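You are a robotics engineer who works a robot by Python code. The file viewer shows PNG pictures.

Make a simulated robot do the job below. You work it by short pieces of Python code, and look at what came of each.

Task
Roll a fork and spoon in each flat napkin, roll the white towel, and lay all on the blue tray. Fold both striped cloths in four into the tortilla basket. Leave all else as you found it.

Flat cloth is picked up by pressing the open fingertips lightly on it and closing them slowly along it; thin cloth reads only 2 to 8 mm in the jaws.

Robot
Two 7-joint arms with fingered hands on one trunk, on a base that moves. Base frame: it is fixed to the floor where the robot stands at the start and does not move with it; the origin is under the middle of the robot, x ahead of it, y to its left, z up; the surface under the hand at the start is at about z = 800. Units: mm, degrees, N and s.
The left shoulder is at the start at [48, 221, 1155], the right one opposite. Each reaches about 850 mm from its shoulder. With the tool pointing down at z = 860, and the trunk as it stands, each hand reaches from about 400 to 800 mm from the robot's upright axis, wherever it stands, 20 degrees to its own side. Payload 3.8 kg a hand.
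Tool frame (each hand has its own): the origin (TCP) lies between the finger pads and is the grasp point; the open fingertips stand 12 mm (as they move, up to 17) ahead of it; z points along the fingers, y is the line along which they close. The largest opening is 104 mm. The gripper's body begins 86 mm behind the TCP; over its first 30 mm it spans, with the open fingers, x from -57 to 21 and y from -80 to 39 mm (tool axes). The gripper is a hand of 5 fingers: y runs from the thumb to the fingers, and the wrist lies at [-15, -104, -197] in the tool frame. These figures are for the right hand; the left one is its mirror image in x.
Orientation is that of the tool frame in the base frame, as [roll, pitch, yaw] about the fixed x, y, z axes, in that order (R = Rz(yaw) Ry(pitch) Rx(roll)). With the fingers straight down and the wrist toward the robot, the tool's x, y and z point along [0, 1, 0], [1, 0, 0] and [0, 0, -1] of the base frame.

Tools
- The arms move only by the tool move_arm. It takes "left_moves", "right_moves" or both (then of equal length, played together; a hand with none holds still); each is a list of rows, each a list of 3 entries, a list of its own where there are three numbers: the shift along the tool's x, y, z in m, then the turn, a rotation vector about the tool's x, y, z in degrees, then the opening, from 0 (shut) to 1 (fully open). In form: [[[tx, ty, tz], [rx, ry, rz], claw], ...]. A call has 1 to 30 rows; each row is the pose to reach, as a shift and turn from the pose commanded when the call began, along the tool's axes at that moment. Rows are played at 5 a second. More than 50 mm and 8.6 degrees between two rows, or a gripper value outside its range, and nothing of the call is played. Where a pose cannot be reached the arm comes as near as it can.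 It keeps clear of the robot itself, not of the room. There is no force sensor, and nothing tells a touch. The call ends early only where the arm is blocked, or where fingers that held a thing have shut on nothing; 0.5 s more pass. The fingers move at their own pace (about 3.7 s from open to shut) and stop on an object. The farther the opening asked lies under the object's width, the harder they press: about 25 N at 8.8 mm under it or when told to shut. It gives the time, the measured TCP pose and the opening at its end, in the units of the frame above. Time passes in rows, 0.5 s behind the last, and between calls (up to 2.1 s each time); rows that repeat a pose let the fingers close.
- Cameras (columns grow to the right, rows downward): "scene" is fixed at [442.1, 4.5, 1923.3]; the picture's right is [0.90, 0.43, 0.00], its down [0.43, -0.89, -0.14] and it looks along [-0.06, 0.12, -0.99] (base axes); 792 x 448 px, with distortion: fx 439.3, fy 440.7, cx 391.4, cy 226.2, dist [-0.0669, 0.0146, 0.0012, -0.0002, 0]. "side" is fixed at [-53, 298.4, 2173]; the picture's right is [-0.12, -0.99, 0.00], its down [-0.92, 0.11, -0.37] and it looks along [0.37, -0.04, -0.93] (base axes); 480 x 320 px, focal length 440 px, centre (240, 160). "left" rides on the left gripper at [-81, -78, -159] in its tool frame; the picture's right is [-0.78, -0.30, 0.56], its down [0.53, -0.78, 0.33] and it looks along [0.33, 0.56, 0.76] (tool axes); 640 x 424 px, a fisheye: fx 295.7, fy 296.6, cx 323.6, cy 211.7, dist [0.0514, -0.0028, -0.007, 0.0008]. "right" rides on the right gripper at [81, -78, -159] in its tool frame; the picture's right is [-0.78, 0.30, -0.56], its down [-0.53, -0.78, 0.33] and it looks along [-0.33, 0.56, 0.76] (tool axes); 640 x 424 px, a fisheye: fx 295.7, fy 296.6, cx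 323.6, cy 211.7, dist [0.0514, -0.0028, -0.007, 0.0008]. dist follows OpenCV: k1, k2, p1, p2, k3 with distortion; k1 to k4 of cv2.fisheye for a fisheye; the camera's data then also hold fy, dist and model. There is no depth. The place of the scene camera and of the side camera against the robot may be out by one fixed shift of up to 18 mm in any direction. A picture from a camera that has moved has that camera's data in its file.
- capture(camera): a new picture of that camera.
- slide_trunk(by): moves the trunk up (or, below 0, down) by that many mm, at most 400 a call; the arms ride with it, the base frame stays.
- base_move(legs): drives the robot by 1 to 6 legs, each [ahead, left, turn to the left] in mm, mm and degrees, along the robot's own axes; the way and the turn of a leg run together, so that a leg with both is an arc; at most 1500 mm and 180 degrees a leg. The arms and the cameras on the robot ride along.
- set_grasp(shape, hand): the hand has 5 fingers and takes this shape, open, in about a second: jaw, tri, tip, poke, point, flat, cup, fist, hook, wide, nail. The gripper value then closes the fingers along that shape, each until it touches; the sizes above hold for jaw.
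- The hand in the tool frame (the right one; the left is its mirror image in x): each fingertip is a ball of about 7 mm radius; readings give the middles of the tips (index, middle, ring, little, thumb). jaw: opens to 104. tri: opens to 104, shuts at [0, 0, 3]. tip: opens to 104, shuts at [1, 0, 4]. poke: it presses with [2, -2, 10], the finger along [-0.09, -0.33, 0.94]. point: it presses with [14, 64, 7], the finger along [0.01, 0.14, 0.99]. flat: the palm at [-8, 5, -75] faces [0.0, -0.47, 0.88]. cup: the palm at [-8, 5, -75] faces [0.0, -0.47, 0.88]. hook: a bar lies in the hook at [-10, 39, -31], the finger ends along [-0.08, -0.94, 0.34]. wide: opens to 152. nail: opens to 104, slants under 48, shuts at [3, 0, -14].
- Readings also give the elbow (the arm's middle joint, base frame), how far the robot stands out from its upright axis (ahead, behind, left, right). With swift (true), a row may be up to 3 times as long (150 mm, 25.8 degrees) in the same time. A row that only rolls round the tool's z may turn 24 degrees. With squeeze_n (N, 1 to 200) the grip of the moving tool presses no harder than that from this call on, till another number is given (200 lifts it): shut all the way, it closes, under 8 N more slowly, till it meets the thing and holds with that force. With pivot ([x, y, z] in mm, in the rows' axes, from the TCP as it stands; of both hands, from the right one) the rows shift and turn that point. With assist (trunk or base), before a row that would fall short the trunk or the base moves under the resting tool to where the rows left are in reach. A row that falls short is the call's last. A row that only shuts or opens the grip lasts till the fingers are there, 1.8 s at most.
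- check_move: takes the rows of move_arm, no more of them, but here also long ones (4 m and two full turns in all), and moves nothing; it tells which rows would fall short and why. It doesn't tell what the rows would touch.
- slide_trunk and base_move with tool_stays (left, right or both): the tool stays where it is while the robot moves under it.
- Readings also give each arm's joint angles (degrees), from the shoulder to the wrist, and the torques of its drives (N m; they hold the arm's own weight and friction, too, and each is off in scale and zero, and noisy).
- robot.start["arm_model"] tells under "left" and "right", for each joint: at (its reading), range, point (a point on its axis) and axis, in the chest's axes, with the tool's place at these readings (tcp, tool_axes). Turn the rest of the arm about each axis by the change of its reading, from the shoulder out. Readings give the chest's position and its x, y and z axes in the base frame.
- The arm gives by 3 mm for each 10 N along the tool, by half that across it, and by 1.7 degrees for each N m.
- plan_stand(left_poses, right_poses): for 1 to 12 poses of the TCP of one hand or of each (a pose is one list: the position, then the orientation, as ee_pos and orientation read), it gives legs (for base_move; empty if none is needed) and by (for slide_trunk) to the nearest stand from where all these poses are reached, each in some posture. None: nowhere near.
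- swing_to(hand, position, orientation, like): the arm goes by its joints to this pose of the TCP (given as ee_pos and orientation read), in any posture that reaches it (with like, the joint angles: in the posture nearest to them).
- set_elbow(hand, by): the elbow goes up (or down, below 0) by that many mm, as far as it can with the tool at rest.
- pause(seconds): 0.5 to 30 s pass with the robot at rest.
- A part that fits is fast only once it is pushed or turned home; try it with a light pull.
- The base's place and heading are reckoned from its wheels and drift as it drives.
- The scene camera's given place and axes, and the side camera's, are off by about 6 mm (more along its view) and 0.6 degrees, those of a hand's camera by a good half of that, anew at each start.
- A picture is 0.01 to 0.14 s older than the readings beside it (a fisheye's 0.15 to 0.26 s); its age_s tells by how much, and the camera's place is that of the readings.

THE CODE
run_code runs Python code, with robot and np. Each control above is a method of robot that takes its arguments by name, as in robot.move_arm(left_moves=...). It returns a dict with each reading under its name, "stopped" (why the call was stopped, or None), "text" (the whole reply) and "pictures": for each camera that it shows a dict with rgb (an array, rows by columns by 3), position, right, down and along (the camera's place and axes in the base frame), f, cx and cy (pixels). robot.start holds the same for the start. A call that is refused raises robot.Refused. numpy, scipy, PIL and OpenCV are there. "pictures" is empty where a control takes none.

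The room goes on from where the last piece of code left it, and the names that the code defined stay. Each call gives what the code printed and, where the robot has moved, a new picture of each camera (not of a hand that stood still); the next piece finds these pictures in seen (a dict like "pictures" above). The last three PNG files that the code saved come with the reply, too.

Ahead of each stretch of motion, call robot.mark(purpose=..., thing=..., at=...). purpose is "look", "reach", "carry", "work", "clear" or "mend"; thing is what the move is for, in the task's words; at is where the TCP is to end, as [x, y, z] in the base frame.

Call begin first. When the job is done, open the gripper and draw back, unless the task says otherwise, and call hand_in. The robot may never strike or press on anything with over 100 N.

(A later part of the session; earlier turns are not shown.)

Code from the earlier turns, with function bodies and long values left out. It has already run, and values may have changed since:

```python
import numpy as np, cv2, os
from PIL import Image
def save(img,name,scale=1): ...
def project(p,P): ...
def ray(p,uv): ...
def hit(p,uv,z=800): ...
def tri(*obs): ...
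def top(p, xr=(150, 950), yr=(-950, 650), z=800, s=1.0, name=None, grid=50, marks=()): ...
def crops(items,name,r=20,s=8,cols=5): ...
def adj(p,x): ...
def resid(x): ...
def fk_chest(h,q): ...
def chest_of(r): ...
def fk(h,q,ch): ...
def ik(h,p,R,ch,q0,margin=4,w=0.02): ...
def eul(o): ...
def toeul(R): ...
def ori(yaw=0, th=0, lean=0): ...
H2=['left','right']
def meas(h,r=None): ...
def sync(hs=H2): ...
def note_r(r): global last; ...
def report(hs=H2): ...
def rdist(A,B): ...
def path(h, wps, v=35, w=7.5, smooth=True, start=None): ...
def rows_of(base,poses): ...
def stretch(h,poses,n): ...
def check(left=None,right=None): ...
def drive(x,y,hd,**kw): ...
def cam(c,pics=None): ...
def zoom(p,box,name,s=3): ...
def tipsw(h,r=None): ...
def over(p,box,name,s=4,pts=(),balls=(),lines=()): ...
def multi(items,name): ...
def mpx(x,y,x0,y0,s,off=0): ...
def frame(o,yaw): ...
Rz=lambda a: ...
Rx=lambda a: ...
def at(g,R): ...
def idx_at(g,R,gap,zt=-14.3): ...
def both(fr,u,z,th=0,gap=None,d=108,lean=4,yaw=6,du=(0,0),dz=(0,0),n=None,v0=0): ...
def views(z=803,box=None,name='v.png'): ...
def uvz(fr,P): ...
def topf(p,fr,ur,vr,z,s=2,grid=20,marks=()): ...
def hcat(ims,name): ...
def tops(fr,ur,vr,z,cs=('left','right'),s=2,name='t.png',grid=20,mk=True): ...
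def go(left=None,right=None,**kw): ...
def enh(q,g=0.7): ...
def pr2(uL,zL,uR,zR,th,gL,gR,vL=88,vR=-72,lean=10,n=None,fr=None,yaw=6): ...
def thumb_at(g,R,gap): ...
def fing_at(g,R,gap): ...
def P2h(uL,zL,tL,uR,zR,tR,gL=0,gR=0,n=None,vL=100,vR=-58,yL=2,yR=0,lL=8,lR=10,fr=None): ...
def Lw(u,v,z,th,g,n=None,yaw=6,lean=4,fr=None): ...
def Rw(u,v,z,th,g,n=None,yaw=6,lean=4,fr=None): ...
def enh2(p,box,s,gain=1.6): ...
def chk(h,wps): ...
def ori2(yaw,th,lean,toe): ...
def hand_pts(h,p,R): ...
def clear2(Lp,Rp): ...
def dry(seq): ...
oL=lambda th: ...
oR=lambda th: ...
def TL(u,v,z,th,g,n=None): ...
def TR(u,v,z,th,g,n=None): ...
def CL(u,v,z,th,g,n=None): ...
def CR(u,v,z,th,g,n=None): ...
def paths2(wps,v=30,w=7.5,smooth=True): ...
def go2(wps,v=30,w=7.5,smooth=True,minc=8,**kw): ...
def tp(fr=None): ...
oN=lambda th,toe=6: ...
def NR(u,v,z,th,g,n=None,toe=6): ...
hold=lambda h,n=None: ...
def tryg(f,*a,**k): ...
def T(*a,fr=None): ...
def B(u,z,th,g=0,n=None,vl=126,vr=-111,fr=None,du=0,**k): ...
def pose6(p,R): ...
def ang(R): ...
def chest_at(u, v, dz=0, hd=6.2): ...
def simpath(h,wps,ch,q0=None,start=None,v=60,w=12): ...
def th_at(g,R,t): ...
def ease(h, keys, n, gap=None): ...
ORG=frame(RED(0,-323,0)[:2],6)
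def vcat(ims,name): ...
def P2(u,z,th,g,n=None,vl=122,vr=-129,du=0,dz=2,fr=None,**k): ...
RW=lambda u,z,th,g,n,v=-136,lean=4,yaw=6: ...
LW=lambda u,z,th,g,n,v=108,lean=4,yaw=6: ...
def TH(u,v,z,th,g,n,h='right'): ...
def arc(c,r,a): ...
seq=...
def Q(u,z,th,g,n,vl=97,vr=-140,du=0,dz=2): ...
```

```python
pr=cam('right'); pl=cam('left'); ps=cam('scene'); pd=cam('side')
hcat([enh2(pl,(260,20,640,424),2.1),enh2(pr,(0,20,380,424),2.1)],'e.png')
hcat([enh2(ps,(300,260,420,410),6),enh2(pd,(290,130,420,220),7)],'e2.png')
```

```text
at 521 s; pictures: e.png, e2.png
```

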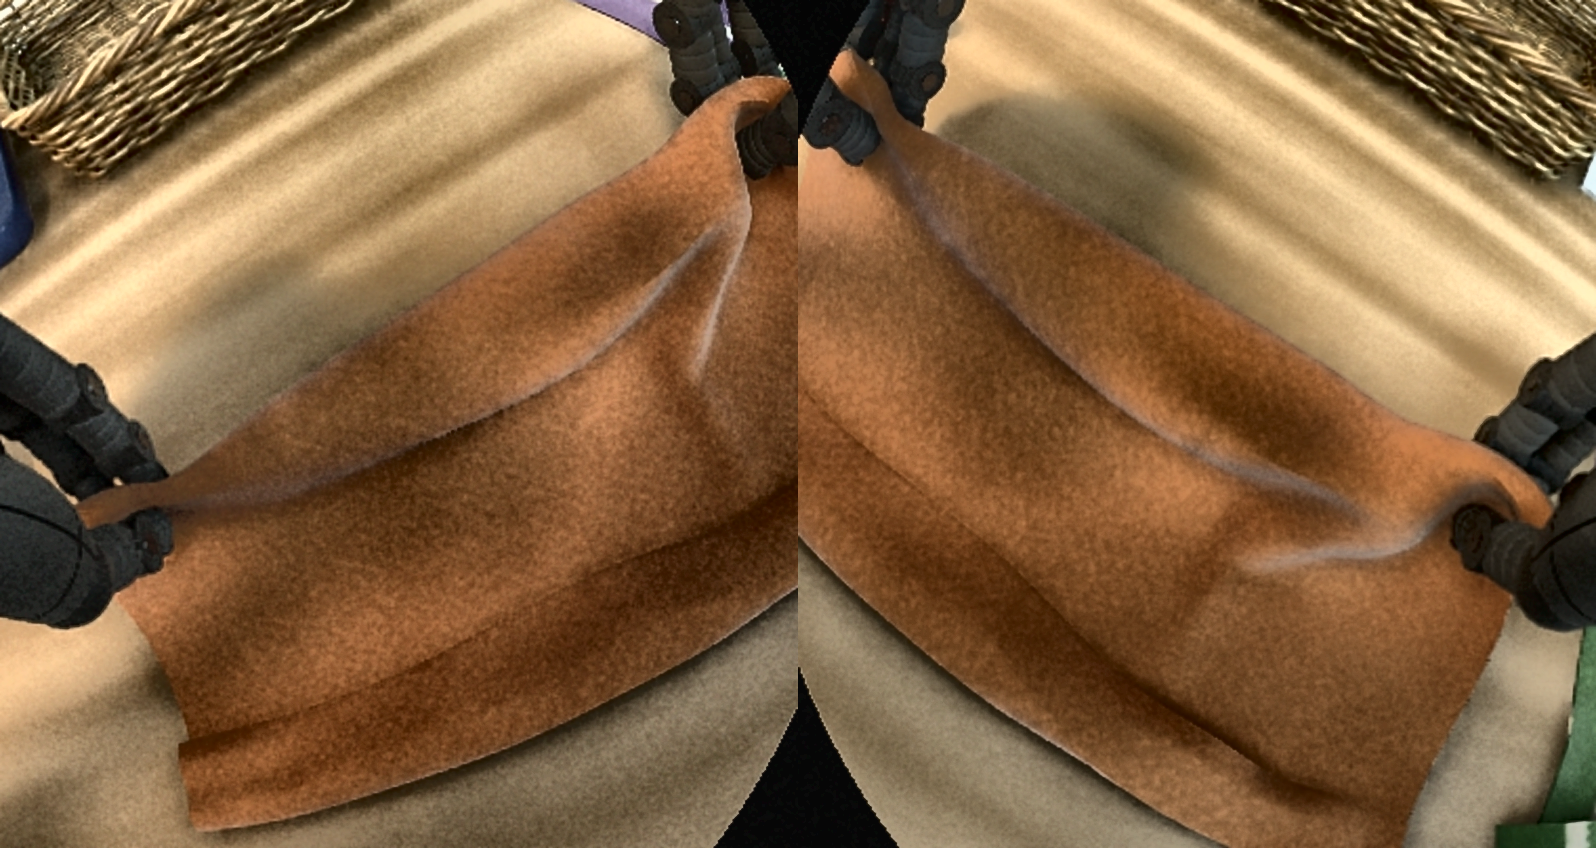

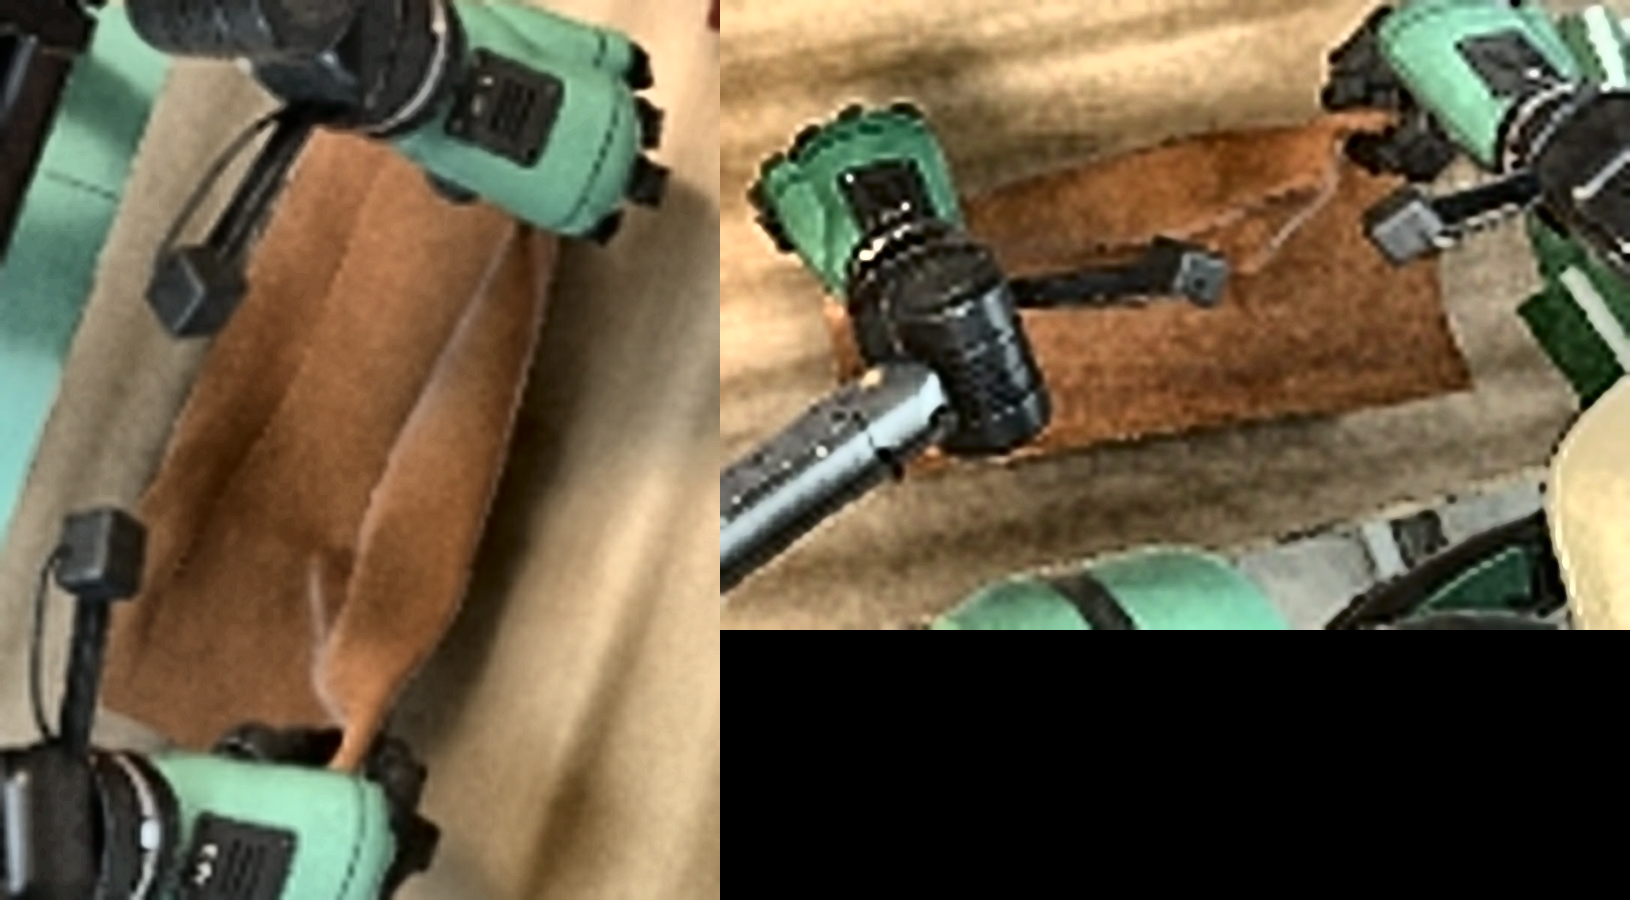

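```python
ims=[]
for z in (812,835):
    ims.append([topf(p,ORG,(60,200),(-180,140),z,2.4,10) for p in (ps,pr)])
o=Image.new('RGB',(ims[0][0].width*2,ims[0][0].height*2))
for i,row in enumerate(ims):
    for j,im in enumerate(row): o.paste(im,(j*im.width,i*im.height))
o.save('t.png'); print(uvz(ORG,pr['position']),uvz(ORG,pl['position']))
```

```text
[  38.43397671  -69.97017627 1004.7       ] [  38.58083074   28.05144601 1003.1       ]
at 521 s; pictures: t.png
```

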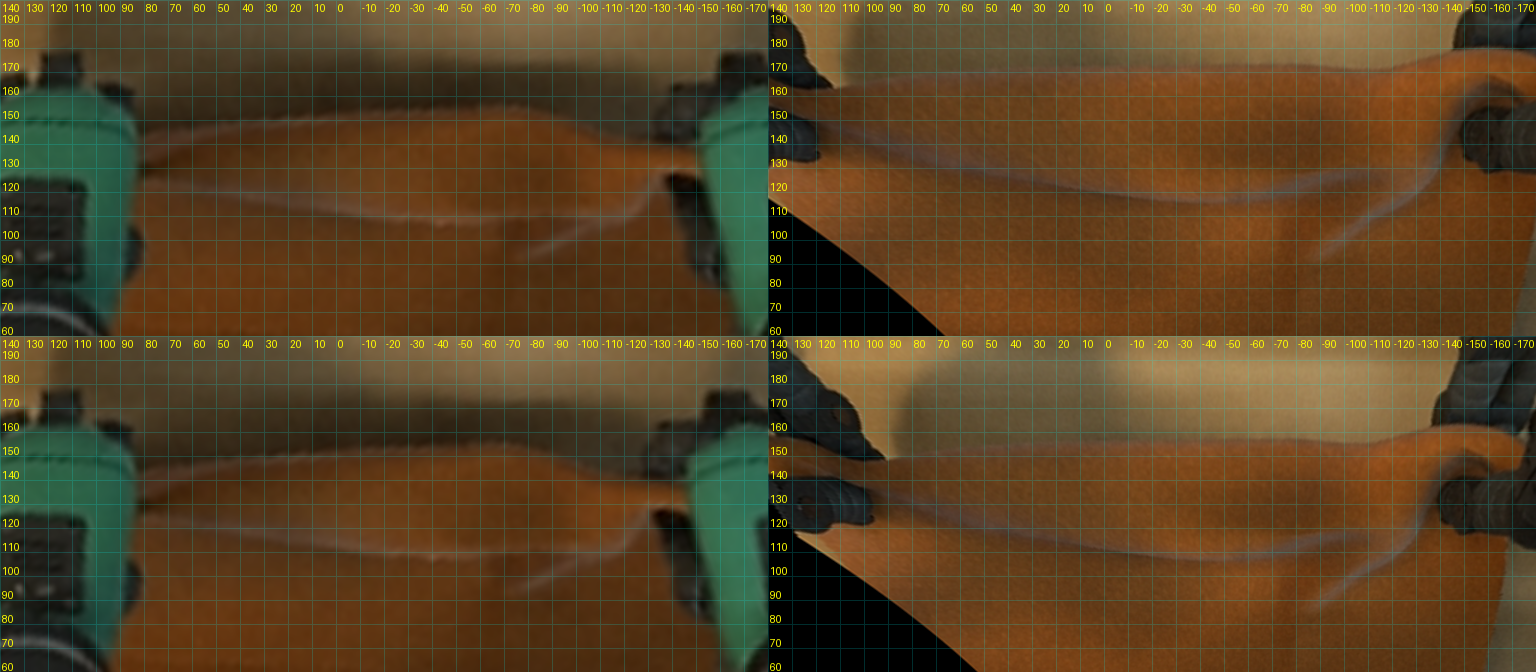

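```python
robot.mark(purpose='work',thing='orange napkin',at=[float(x) for x in ORG(250,98,912)])
tryg(go2,[Q(175,882,6,0,4,vl=98,vr=-141),Q(245,914,8,0,5,vl=98,vr=-141)],quiet=True); report()
pr=cam('right'); pl=cam('left'); ps=cam('scene'); pd=cam('side')
hcat([enh2(pl,(260,20,640,424),2.1),enh2(pr,(0,20,380,424),2.1)],'e.png')
```

```text
left t 523.7 pos [550.3  -7.6 914.8] err [0.1 0.6 0.8] rot err [ 0.   0.2 -0.3] gap 2.7 
   q [39.3, 42.3, -64.0, 109.3, 13.0, -64.9, 67.9] elb [197.8, 252.0, 1115.1] 
   tq [12.08, 3.36, 6.75, 4.1, -0.92, 0.2, 0.0] 
   tips [[-7.3, 7.2, 3.9], [10.0, 6.6, 2.7], [27.5, 2.8, -0.1], [43.4, 5.8, -11.7], [-1.4, -5.2, 2.6]]
right t 523.7 pos [ 575.  -245.   916.3] err [-0.2  0.8  0.3] rot err [0.1 0.3 0.3] gap 2.7 
   q [7.7, 18.7, -21.4, 111.2, 3.5, -67.4, 29.3] elb [177.9, -457.2, 1015.9] 
   tq [6.09, 1.12, 3.55, 4.55, -0.66, 0.37, 0.01] 
   tips [[6.6, 8.9, 3.8], [-11.7, 8.0, 3.0], [-28.0, 2.6, 0.4], [-41.9, 5.7, -11.8], [1.0, -4.3, 1.9]]
at 524 s; pictures: scene, right, left, side, e.png
```

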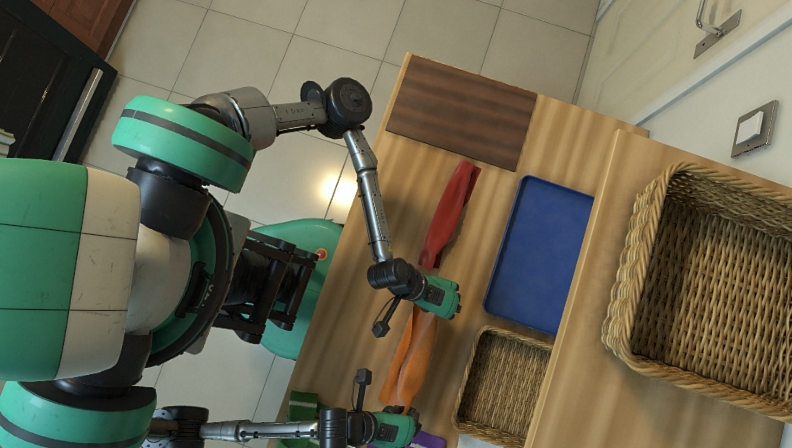

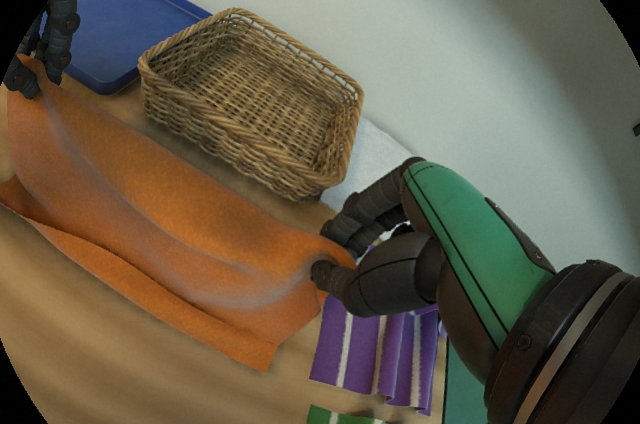

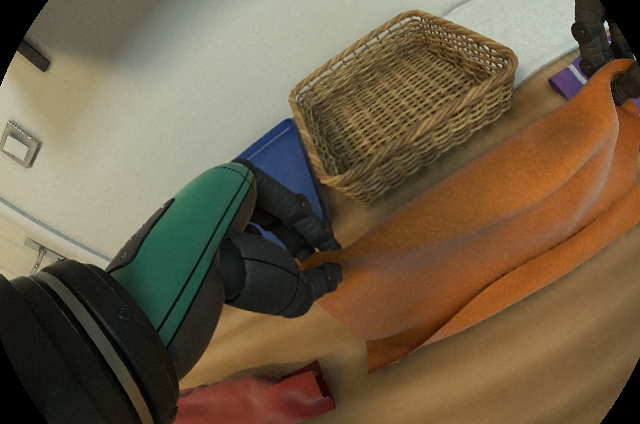

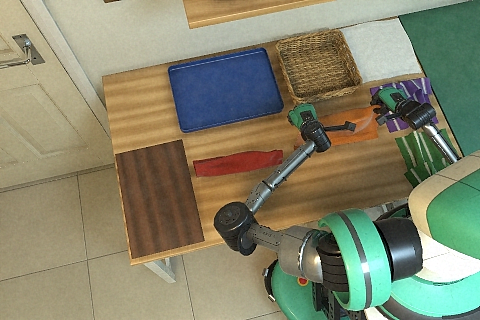

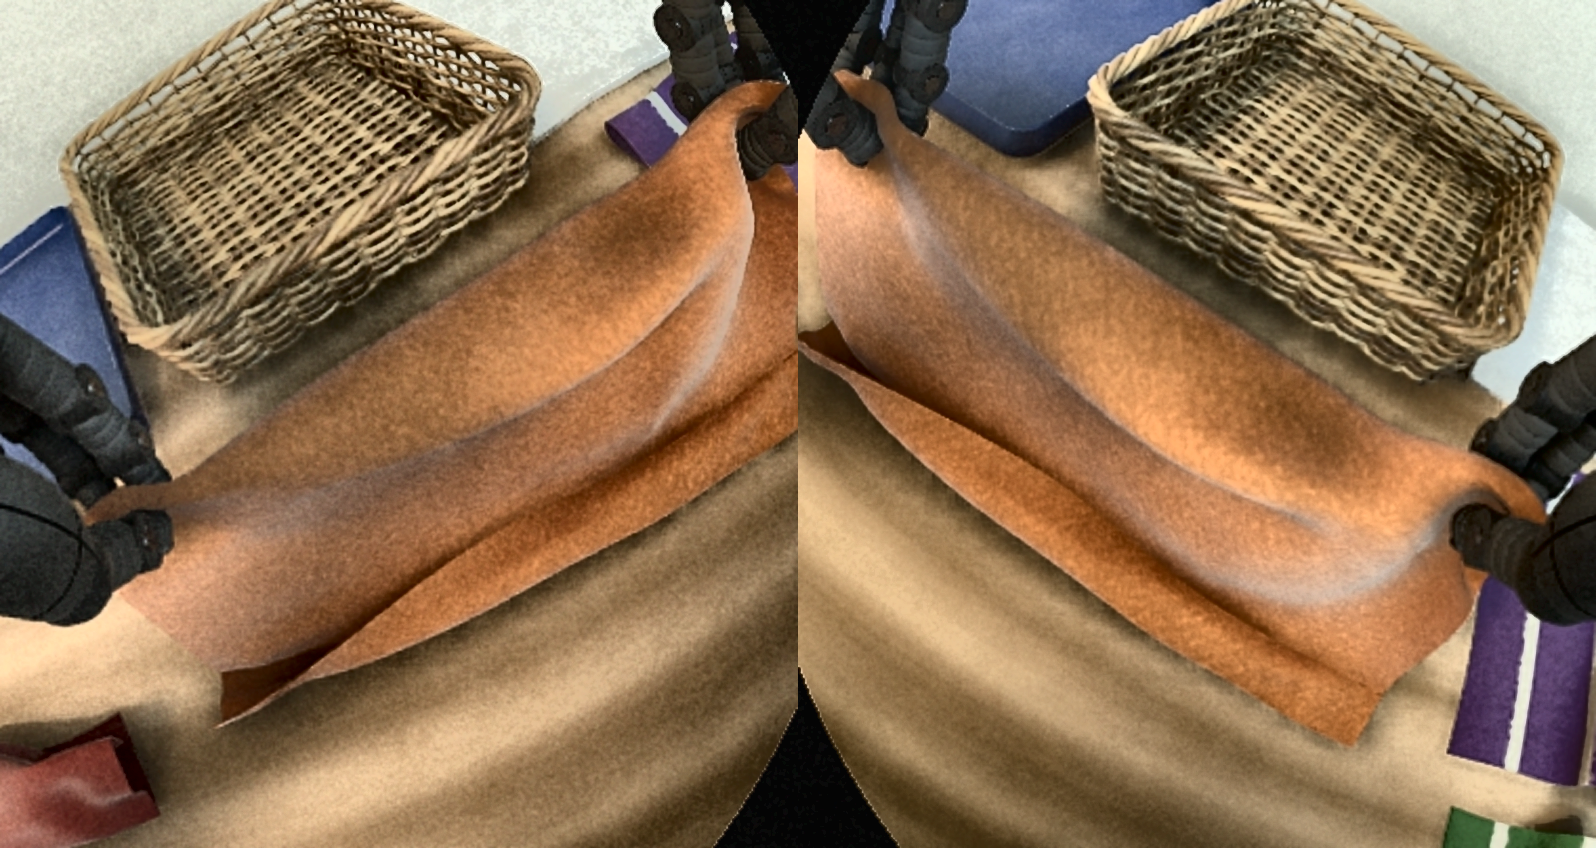

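```python
hcat([enh2(ps,(360,280,460,430),6),enh2(pd,(280,90,420,170),7)],'e2.png')
ims=[]
for z in (805,830):
    ims.append([topf(p,ORG,(160,300),(-190,150),z,2.2,10) for p in (pl,pr)])
o=Image.new('RGB',(ims[0][0].width*2,ims[0][0].height*2))
for i,row in enumerate(ims):
    for j,im in enumerate(row): o.paste(im,(j*im.width,i*im.height))
o.save('t.png'); hcat([topf(p,ORG,(160,300),(-190,150),820,2.2,10) for p in (ps,pd)],'t2.png')
print(uvz(ORG,pr['position']),uvz(ORG,pl['position']))
```

```text
[ 145.03446925  -69.81209595 1068.2       ] [ 145.09232394   28.31943136 1065.6       ]
at 524 s; pictures: e2.png, t.png, t2.png
```

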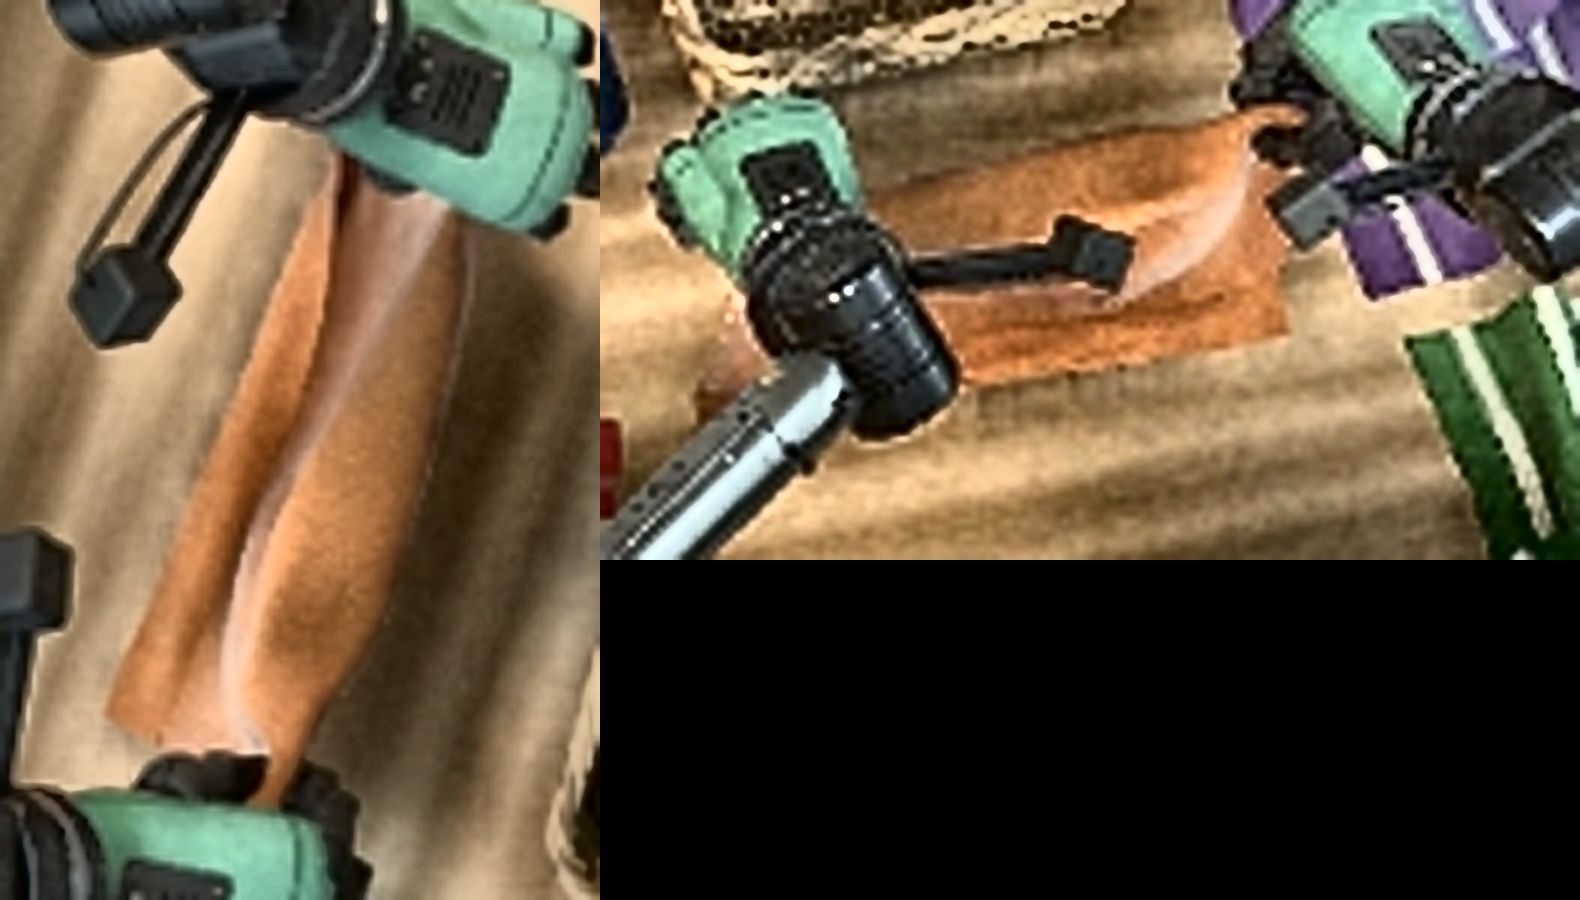

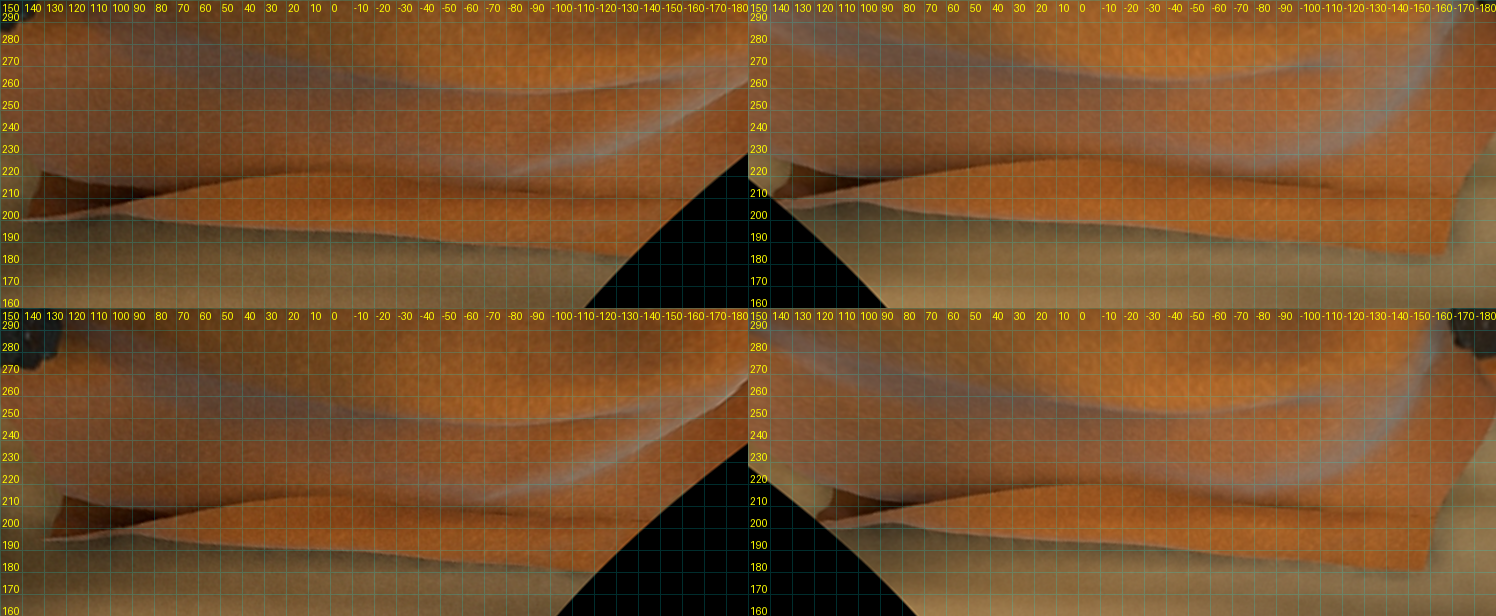

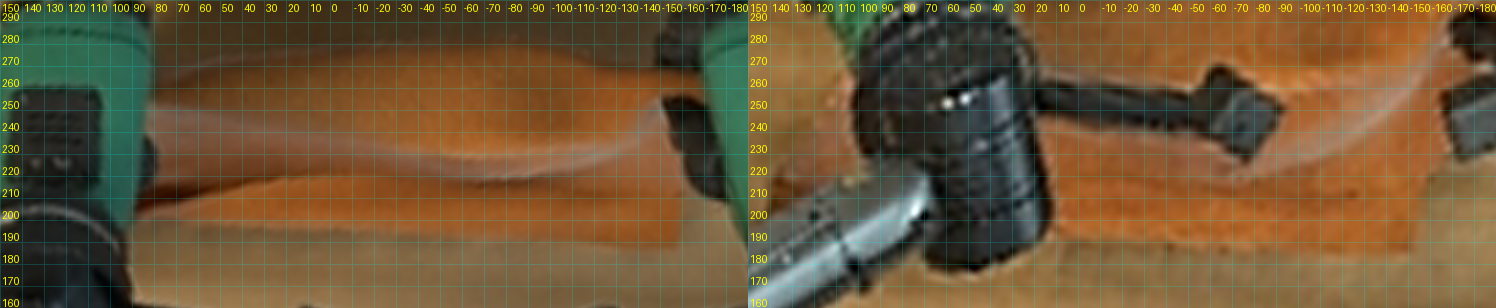

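```python
robot.mark(purpose='work',thing='orange napkin',at=[float(x) for x in ORG(275,98,964)])
tryg(go2,[Q(275,964,10,0,4,vl=98,vr=-141)],squeeze_n=11,quiet=True); report()
```

```text
left t 525.4 pos [579.8  -4.9 965.2] err [-0.2  0.1  1.2] rot err [-0.2 -0.1 -0.2] gap 2.3 
   q [43.9, 41.2, -60.8, 109.1, 17.0, -67.3, 64.2] elb [214.9, 249.9, 1125.9] 
   tq [12.9, 2.96, 6.95, 3.68, -0.92, 0.3, -0.01] 
   tips [[-5.8, 7.2, 4.6], [10.0, 6.6, 2.7], [27.5, 2.8, -0.1], [43.4, 5.8, -11.7], [-1.4, -5.2, 2.6]]
right t 525.4 pos [ 605.3 -241.8  966.3] err [0.3 0.9 0.3] rot err [ 0.2 -0.1  0.2] gap 0.8 
   q [14.7, 17.5, -20.5, 110.7, 5.4, -71.8, 27.5] elb [210.9, -447.1, 1022.9] 
   tq [7.32, 1.82, 4.12, 4.27, -0.61, 0.39, 0.03] 
   tips [[5.8, 8.3, 4.5], [-10.9, 7.3, 3.4], [-28.9, 2.0, 0.2], [-41.9, 4.0, -11.9], [1.0, -4.3, 1.9]]
at 525 s; pictures: scene, right, left, side
```

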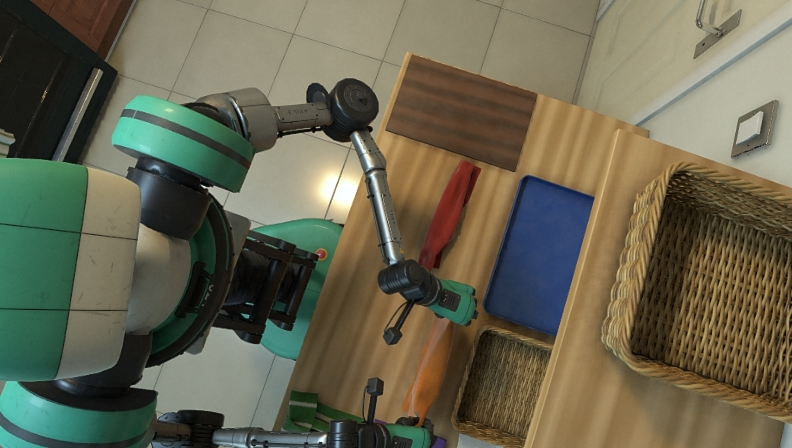

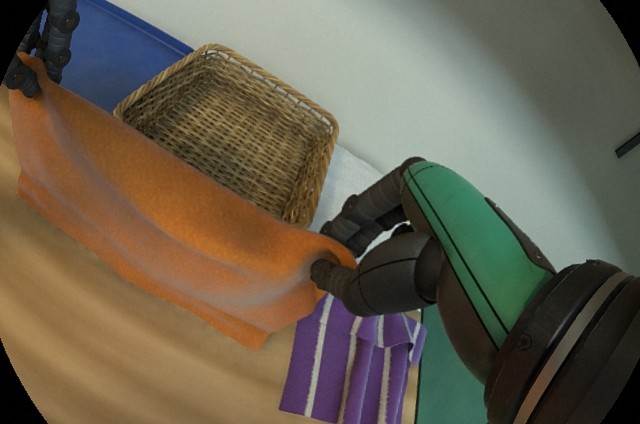

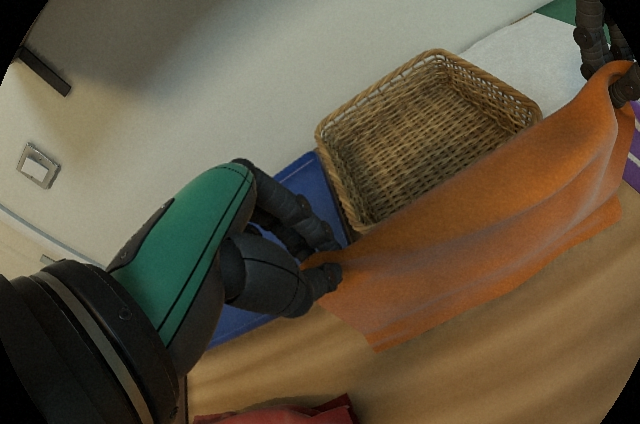

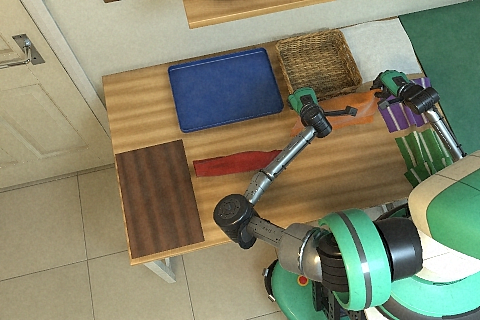

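```python
pr=cam('right'); pl=cam('left'); ps=cam('scene'); pd=cam('side')
hcat([enh2(pl,(260,20,640,424),2.1),enh2(pr,(0,20,380,424),2.1)],'e.png')
hcat([enh2(ps,(360,280,480,440),5),enh2(pd,(280,80,420,170),7)],'e2.png')
```

```text
at 527 s; pictures: e.png, e2.png
```

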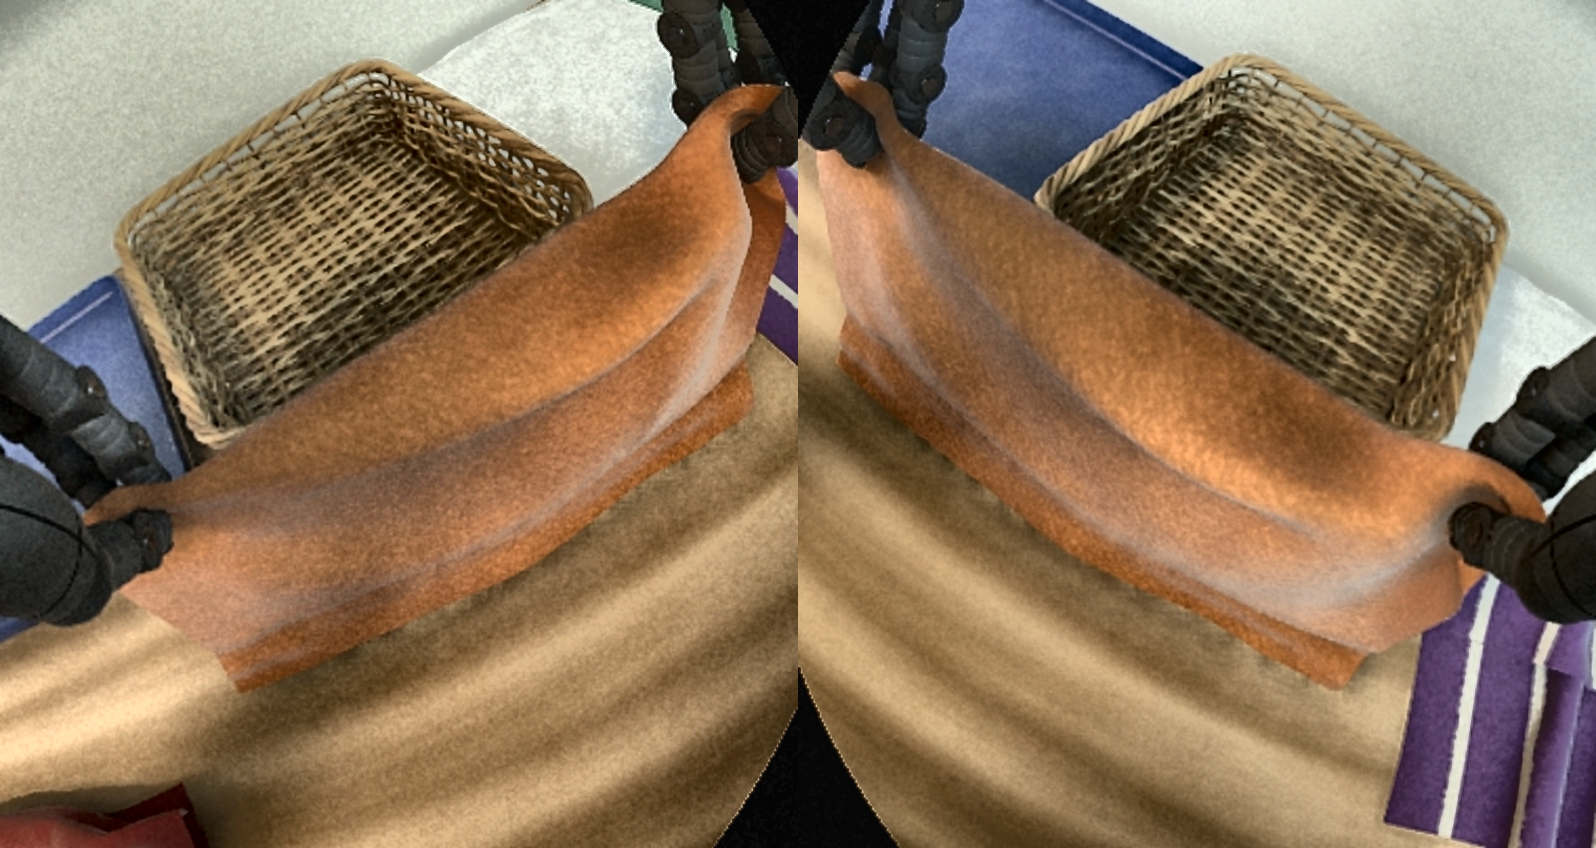

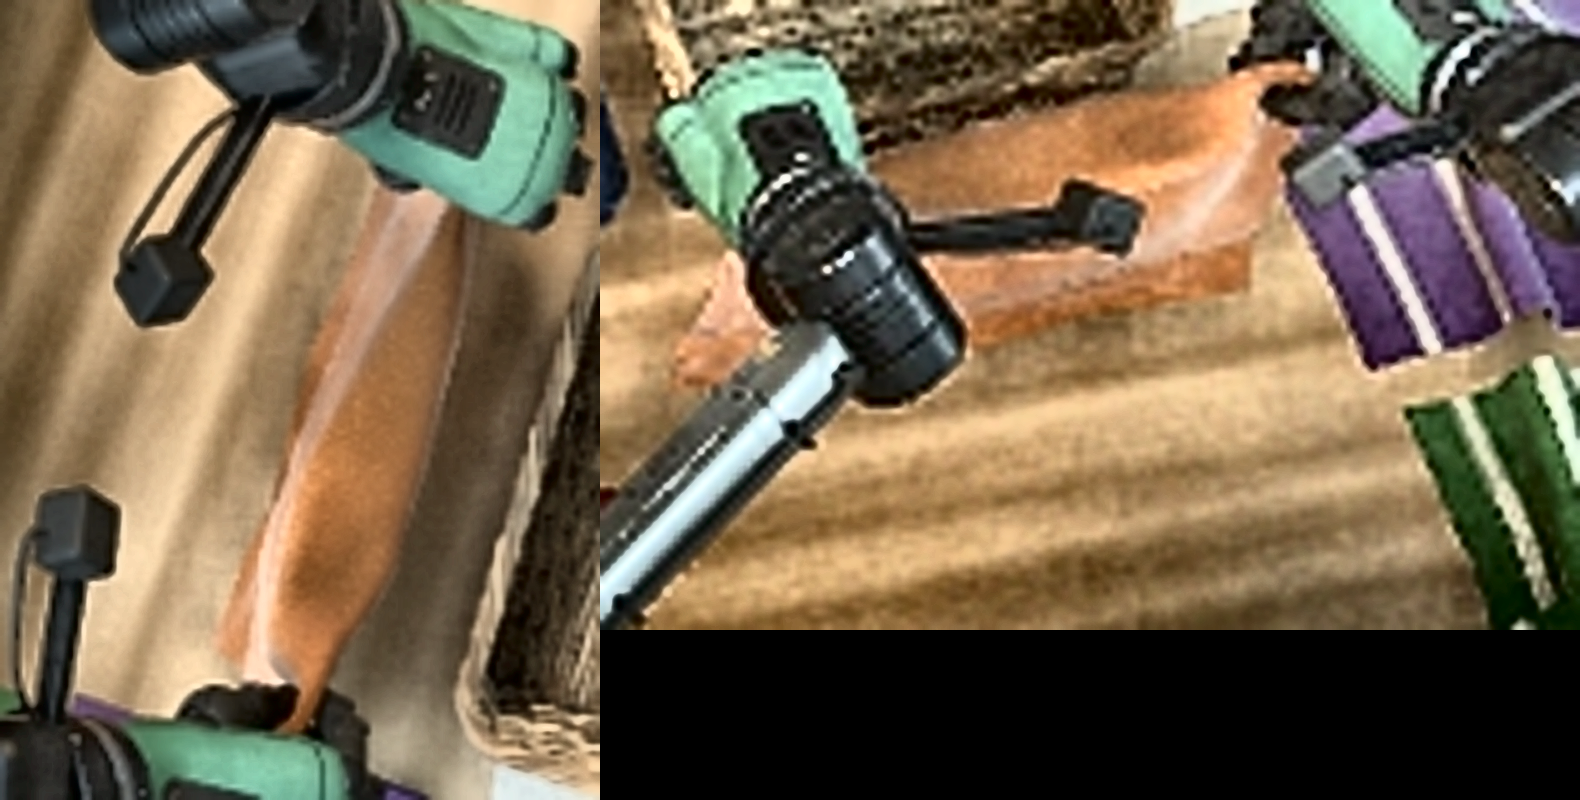

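```python
print('R',T((pl,(618,215)),(pr,(258,348.6)),fr=ORG),T((pr,(258,348.6)),(ps,(360+217/5,280+655/5)),(pd,(280+(1250-600)/7,80+290/7)),fr=ORG))
print('L',T((pl,(374.3,349.5)),(pr,(20,193.8)),fr=ORG),T((pl,(374.3,349.5)),(pd,(280+(678-600)/7,80+388/7)),fr=ORG))
hcat([topf(p,ORG,(200,320),(-190,150),940,2.2,10) for p in (ps,pr)],'t2.png')
```

```text
R (array([ 263.3, -182.4,  761.4]), array([2.1, 2.1])) (array([ 261.6, -173.9,  780.9]), array([2.9, 1.2, 1.7]))
L (array([261. , 143.2, 803.2]), array([1.6, 1.6])) (array([254.8, 136. , 823. ]), array([1.1, 1.1]))
at 527 s; pictures: t2.png
```

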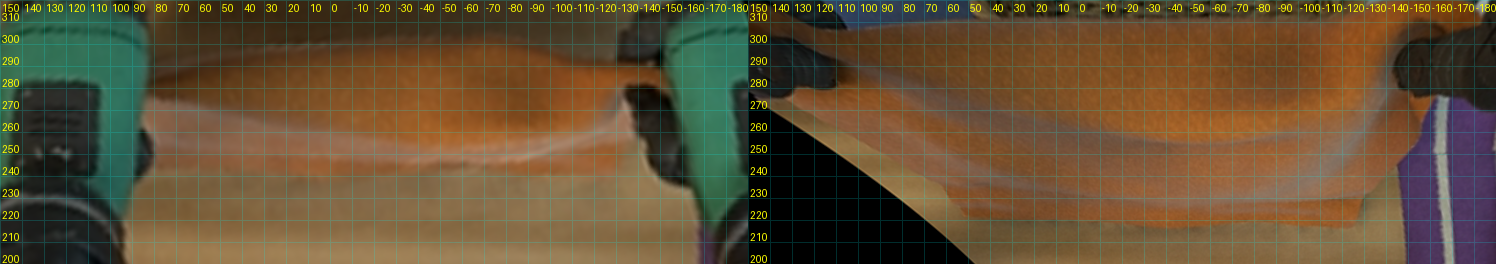

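```python
robot.mark(purpose='work',thing='orange napkin',at=[float(x) for x in ORG(158,98,845)])
K=dict(vl=98,vr=-141)
tryg(go2,[Q(288,978,12,0,2,**K),Q(262,962,14,0,3,**K),Q(226,927,14,0,3,**K),Q(190,888,4,0,3,**K),Q(160,848,-20,0,4,**K)],quiet=True); report()
pr=cam('right'); pl=cam('left'); ps=cam('scene'); pd=cam('side')
hcat([enh2(pl,(260,0,640,340),2.1),enh2(pr,(0,0,380,340),2.1)],'e.png')
hcat([topf(p,ORG,(100,300),(-190,150),810,2.2,10) for p in (ps,pr)],'t2.png')
```

```text
left t 530.1 pos [465.5 -16.9 849.4] err [-0.1  0.1  1.4] rot err [ 0.1  0.1 -0.1] gap 2.3 
   q [38.5, 39.6, -64.5, 103.3, 37.4, -74.9, 59.2] elb [202.2, 241.0, 1105.1] 
   tq [12.42, 2.72, 6.19, 3.98, -0.49, 0.04, -0.02] 
   tips [[-5.8, 7.2, 4.6], [10.0, 6.6, 2.7], [27.5, 2.8, -0.1], [43.4, 5.8, -11.7], [-1.4, -5.2, 2.6]]
right t 530.1 pos [ 489.8 -254.1  850.3] err [-0.8  0.6  0.3] rot err [ 0.1  0.1 -0. ] gap 0.8 
   q [8.5, 17.1, -21.6, 105.2, 14.8, -87.9, 27.2] elb [180.9, -448.0, 1014.0] 
   tq [6.28, 1.76, 2.85, 4.22, -0.44, 0.03, 0.01] 
   tips [[5.2, 9.7, 5.1], [-10.9, 7.3, 3.4], [-28.9, 2.0, 0.2], [-41.9, 4.0, -11.9], [1.0, -4.3, 1.9]]
at 530 s; pictures: scene, right, left, side, e.png, t2.png
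```

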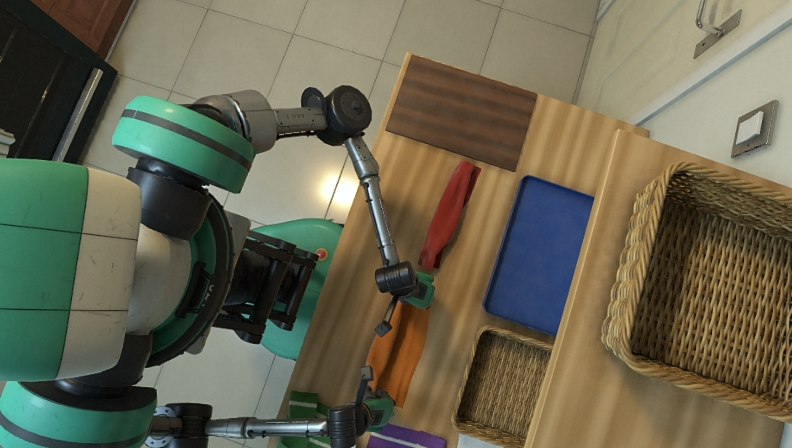

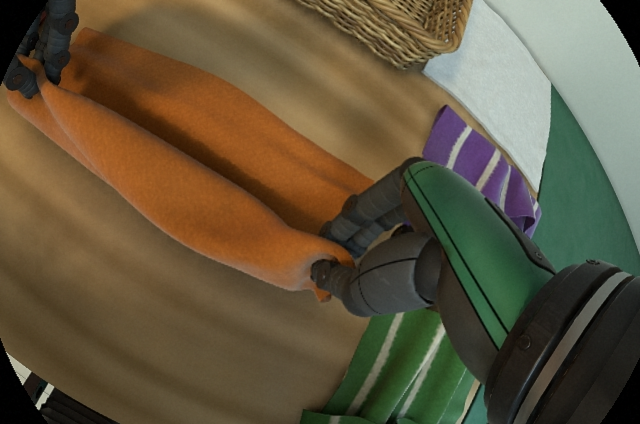

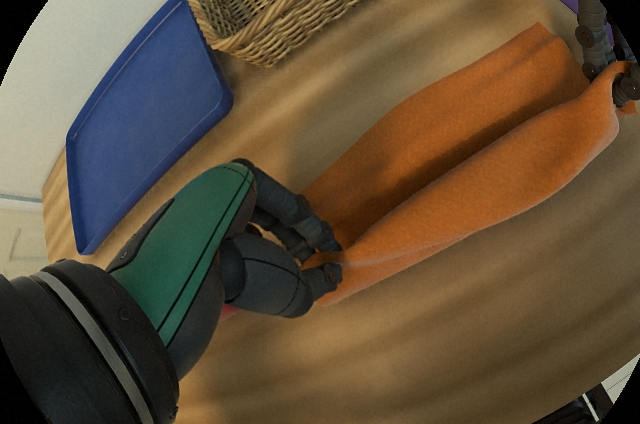

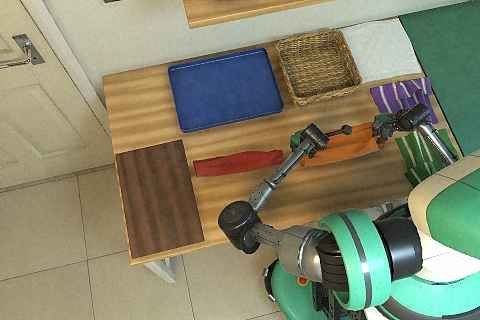

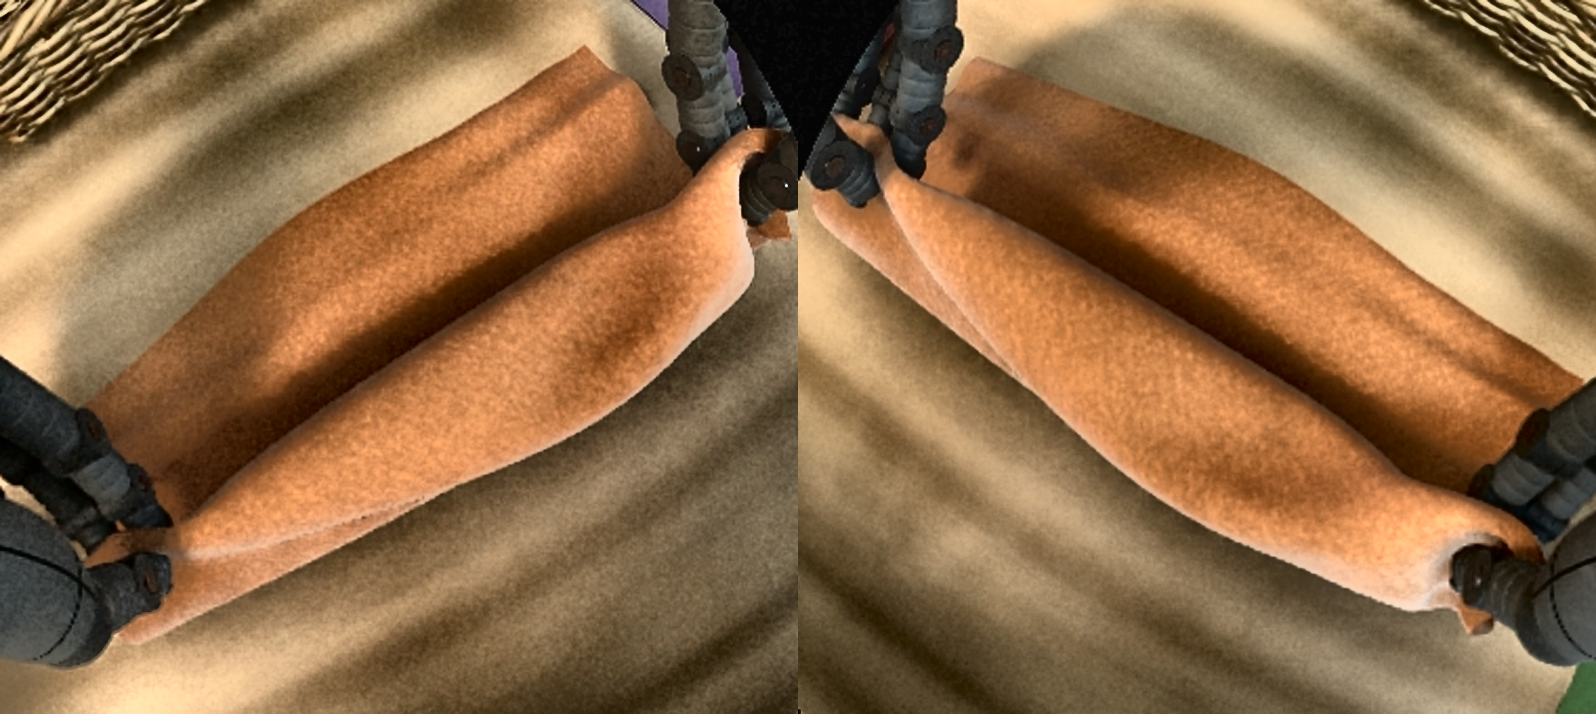

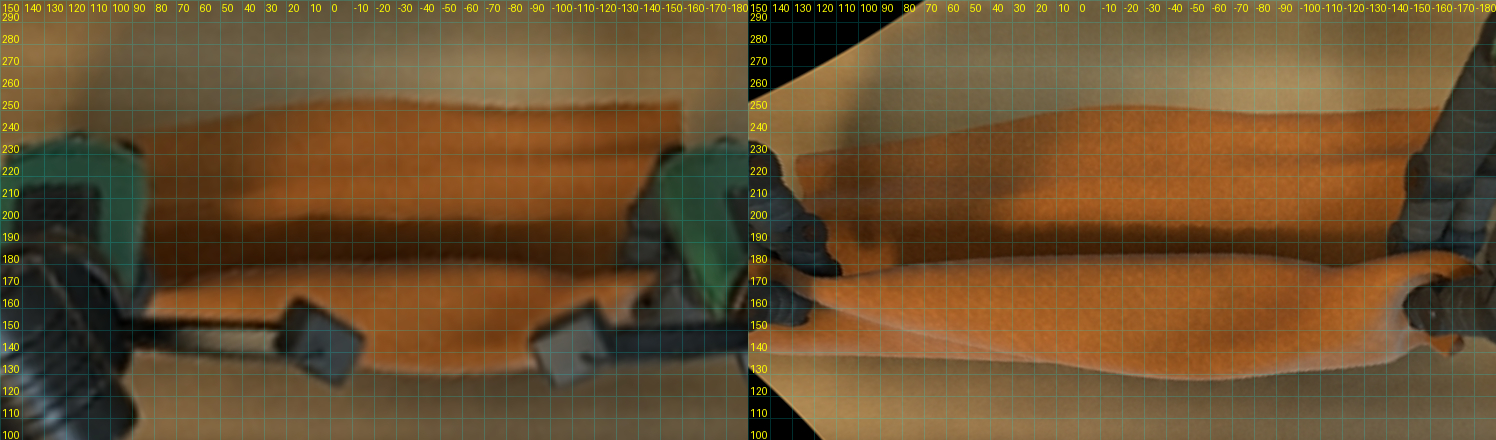

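```python
robot.mark(purpose='work',thing='orange napkin',at=[float(x) for x in ORG(208,98,827)])
if tryg(go2,[Q(168,836,-36,0,3,**K),Q(186,830,-48,0,3,**K),Q(210,827,-56,0,3,**K)],quiet=True): report(); tp(ORG)
pr=cam('right'); pl=cam('left'); ps=cam('scene'); pd=cam('side')
hcat([enh2(pl,(260,0,640,340),2.1),enh2(pr,(0,0,380,340),2.1)],'e.png')
hcat([topf(p,ORG,(120,300),(-190,150),815,2.2,10) for p in (ps,pr)],'t2.png')
```

```text
left t 532.4 pos [514.9 -11.4 828.1] err [-0.5  0.4  1.1] rot err [ 0.1 -0.  -0.2] gap 2.3 
   q [58.1, 5.8, -63.4, 30.4, 64.0, -88.6, 23.3] elb [313.9, 90.0, 1142.1] 
   tq [17.91, -0.37, 2.54, 2.9, 0.03, -0.38, -0.02] 
   tips [[-5.8, 7.2, 4.6], [10.0, 6.6, 2.7], [27.5, 2.8, -0.1], [43.4, 5.8, -11.7], [-1.4, -5.2, 2.6]]
right t 532.4 pos [ 540.  -248.8  829.2] err [-0.4  0.7  0.2] rot err [ 0.1  0.2 -0.1] gap 1.1 
   q [49.1, 4.1, -29.6, 35.2, 32.1, -96.9, 16.2] elb [344.1, -361.0, 1114.1] 
   tq [12.04, -0.13, 1.65, 3.23, -0.18, -0.48, 0.04] 
   tips [[5.2, 9.7, 5.1], [-10.9, 7.3, 3.4], [-28.9, 2.0, 0.2], [-41.9, 4.0, -11.9], [1.3, -2.6, 1.2]]
left [[210.1, 92.4, 819.8], [210.5, 108.3, 820.8], [209.7, 125.9, 824.8], [204.6, 96.9, 831.0]]
right [[211.2, -134.7, 818.5], [210.3, -150.9, 820.8], [209.0, -169.1, 826.3], [207.4, -138.9, 830.7]]
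at 532 s; pictures: scene, right, left, side, e.png, t2.png
```

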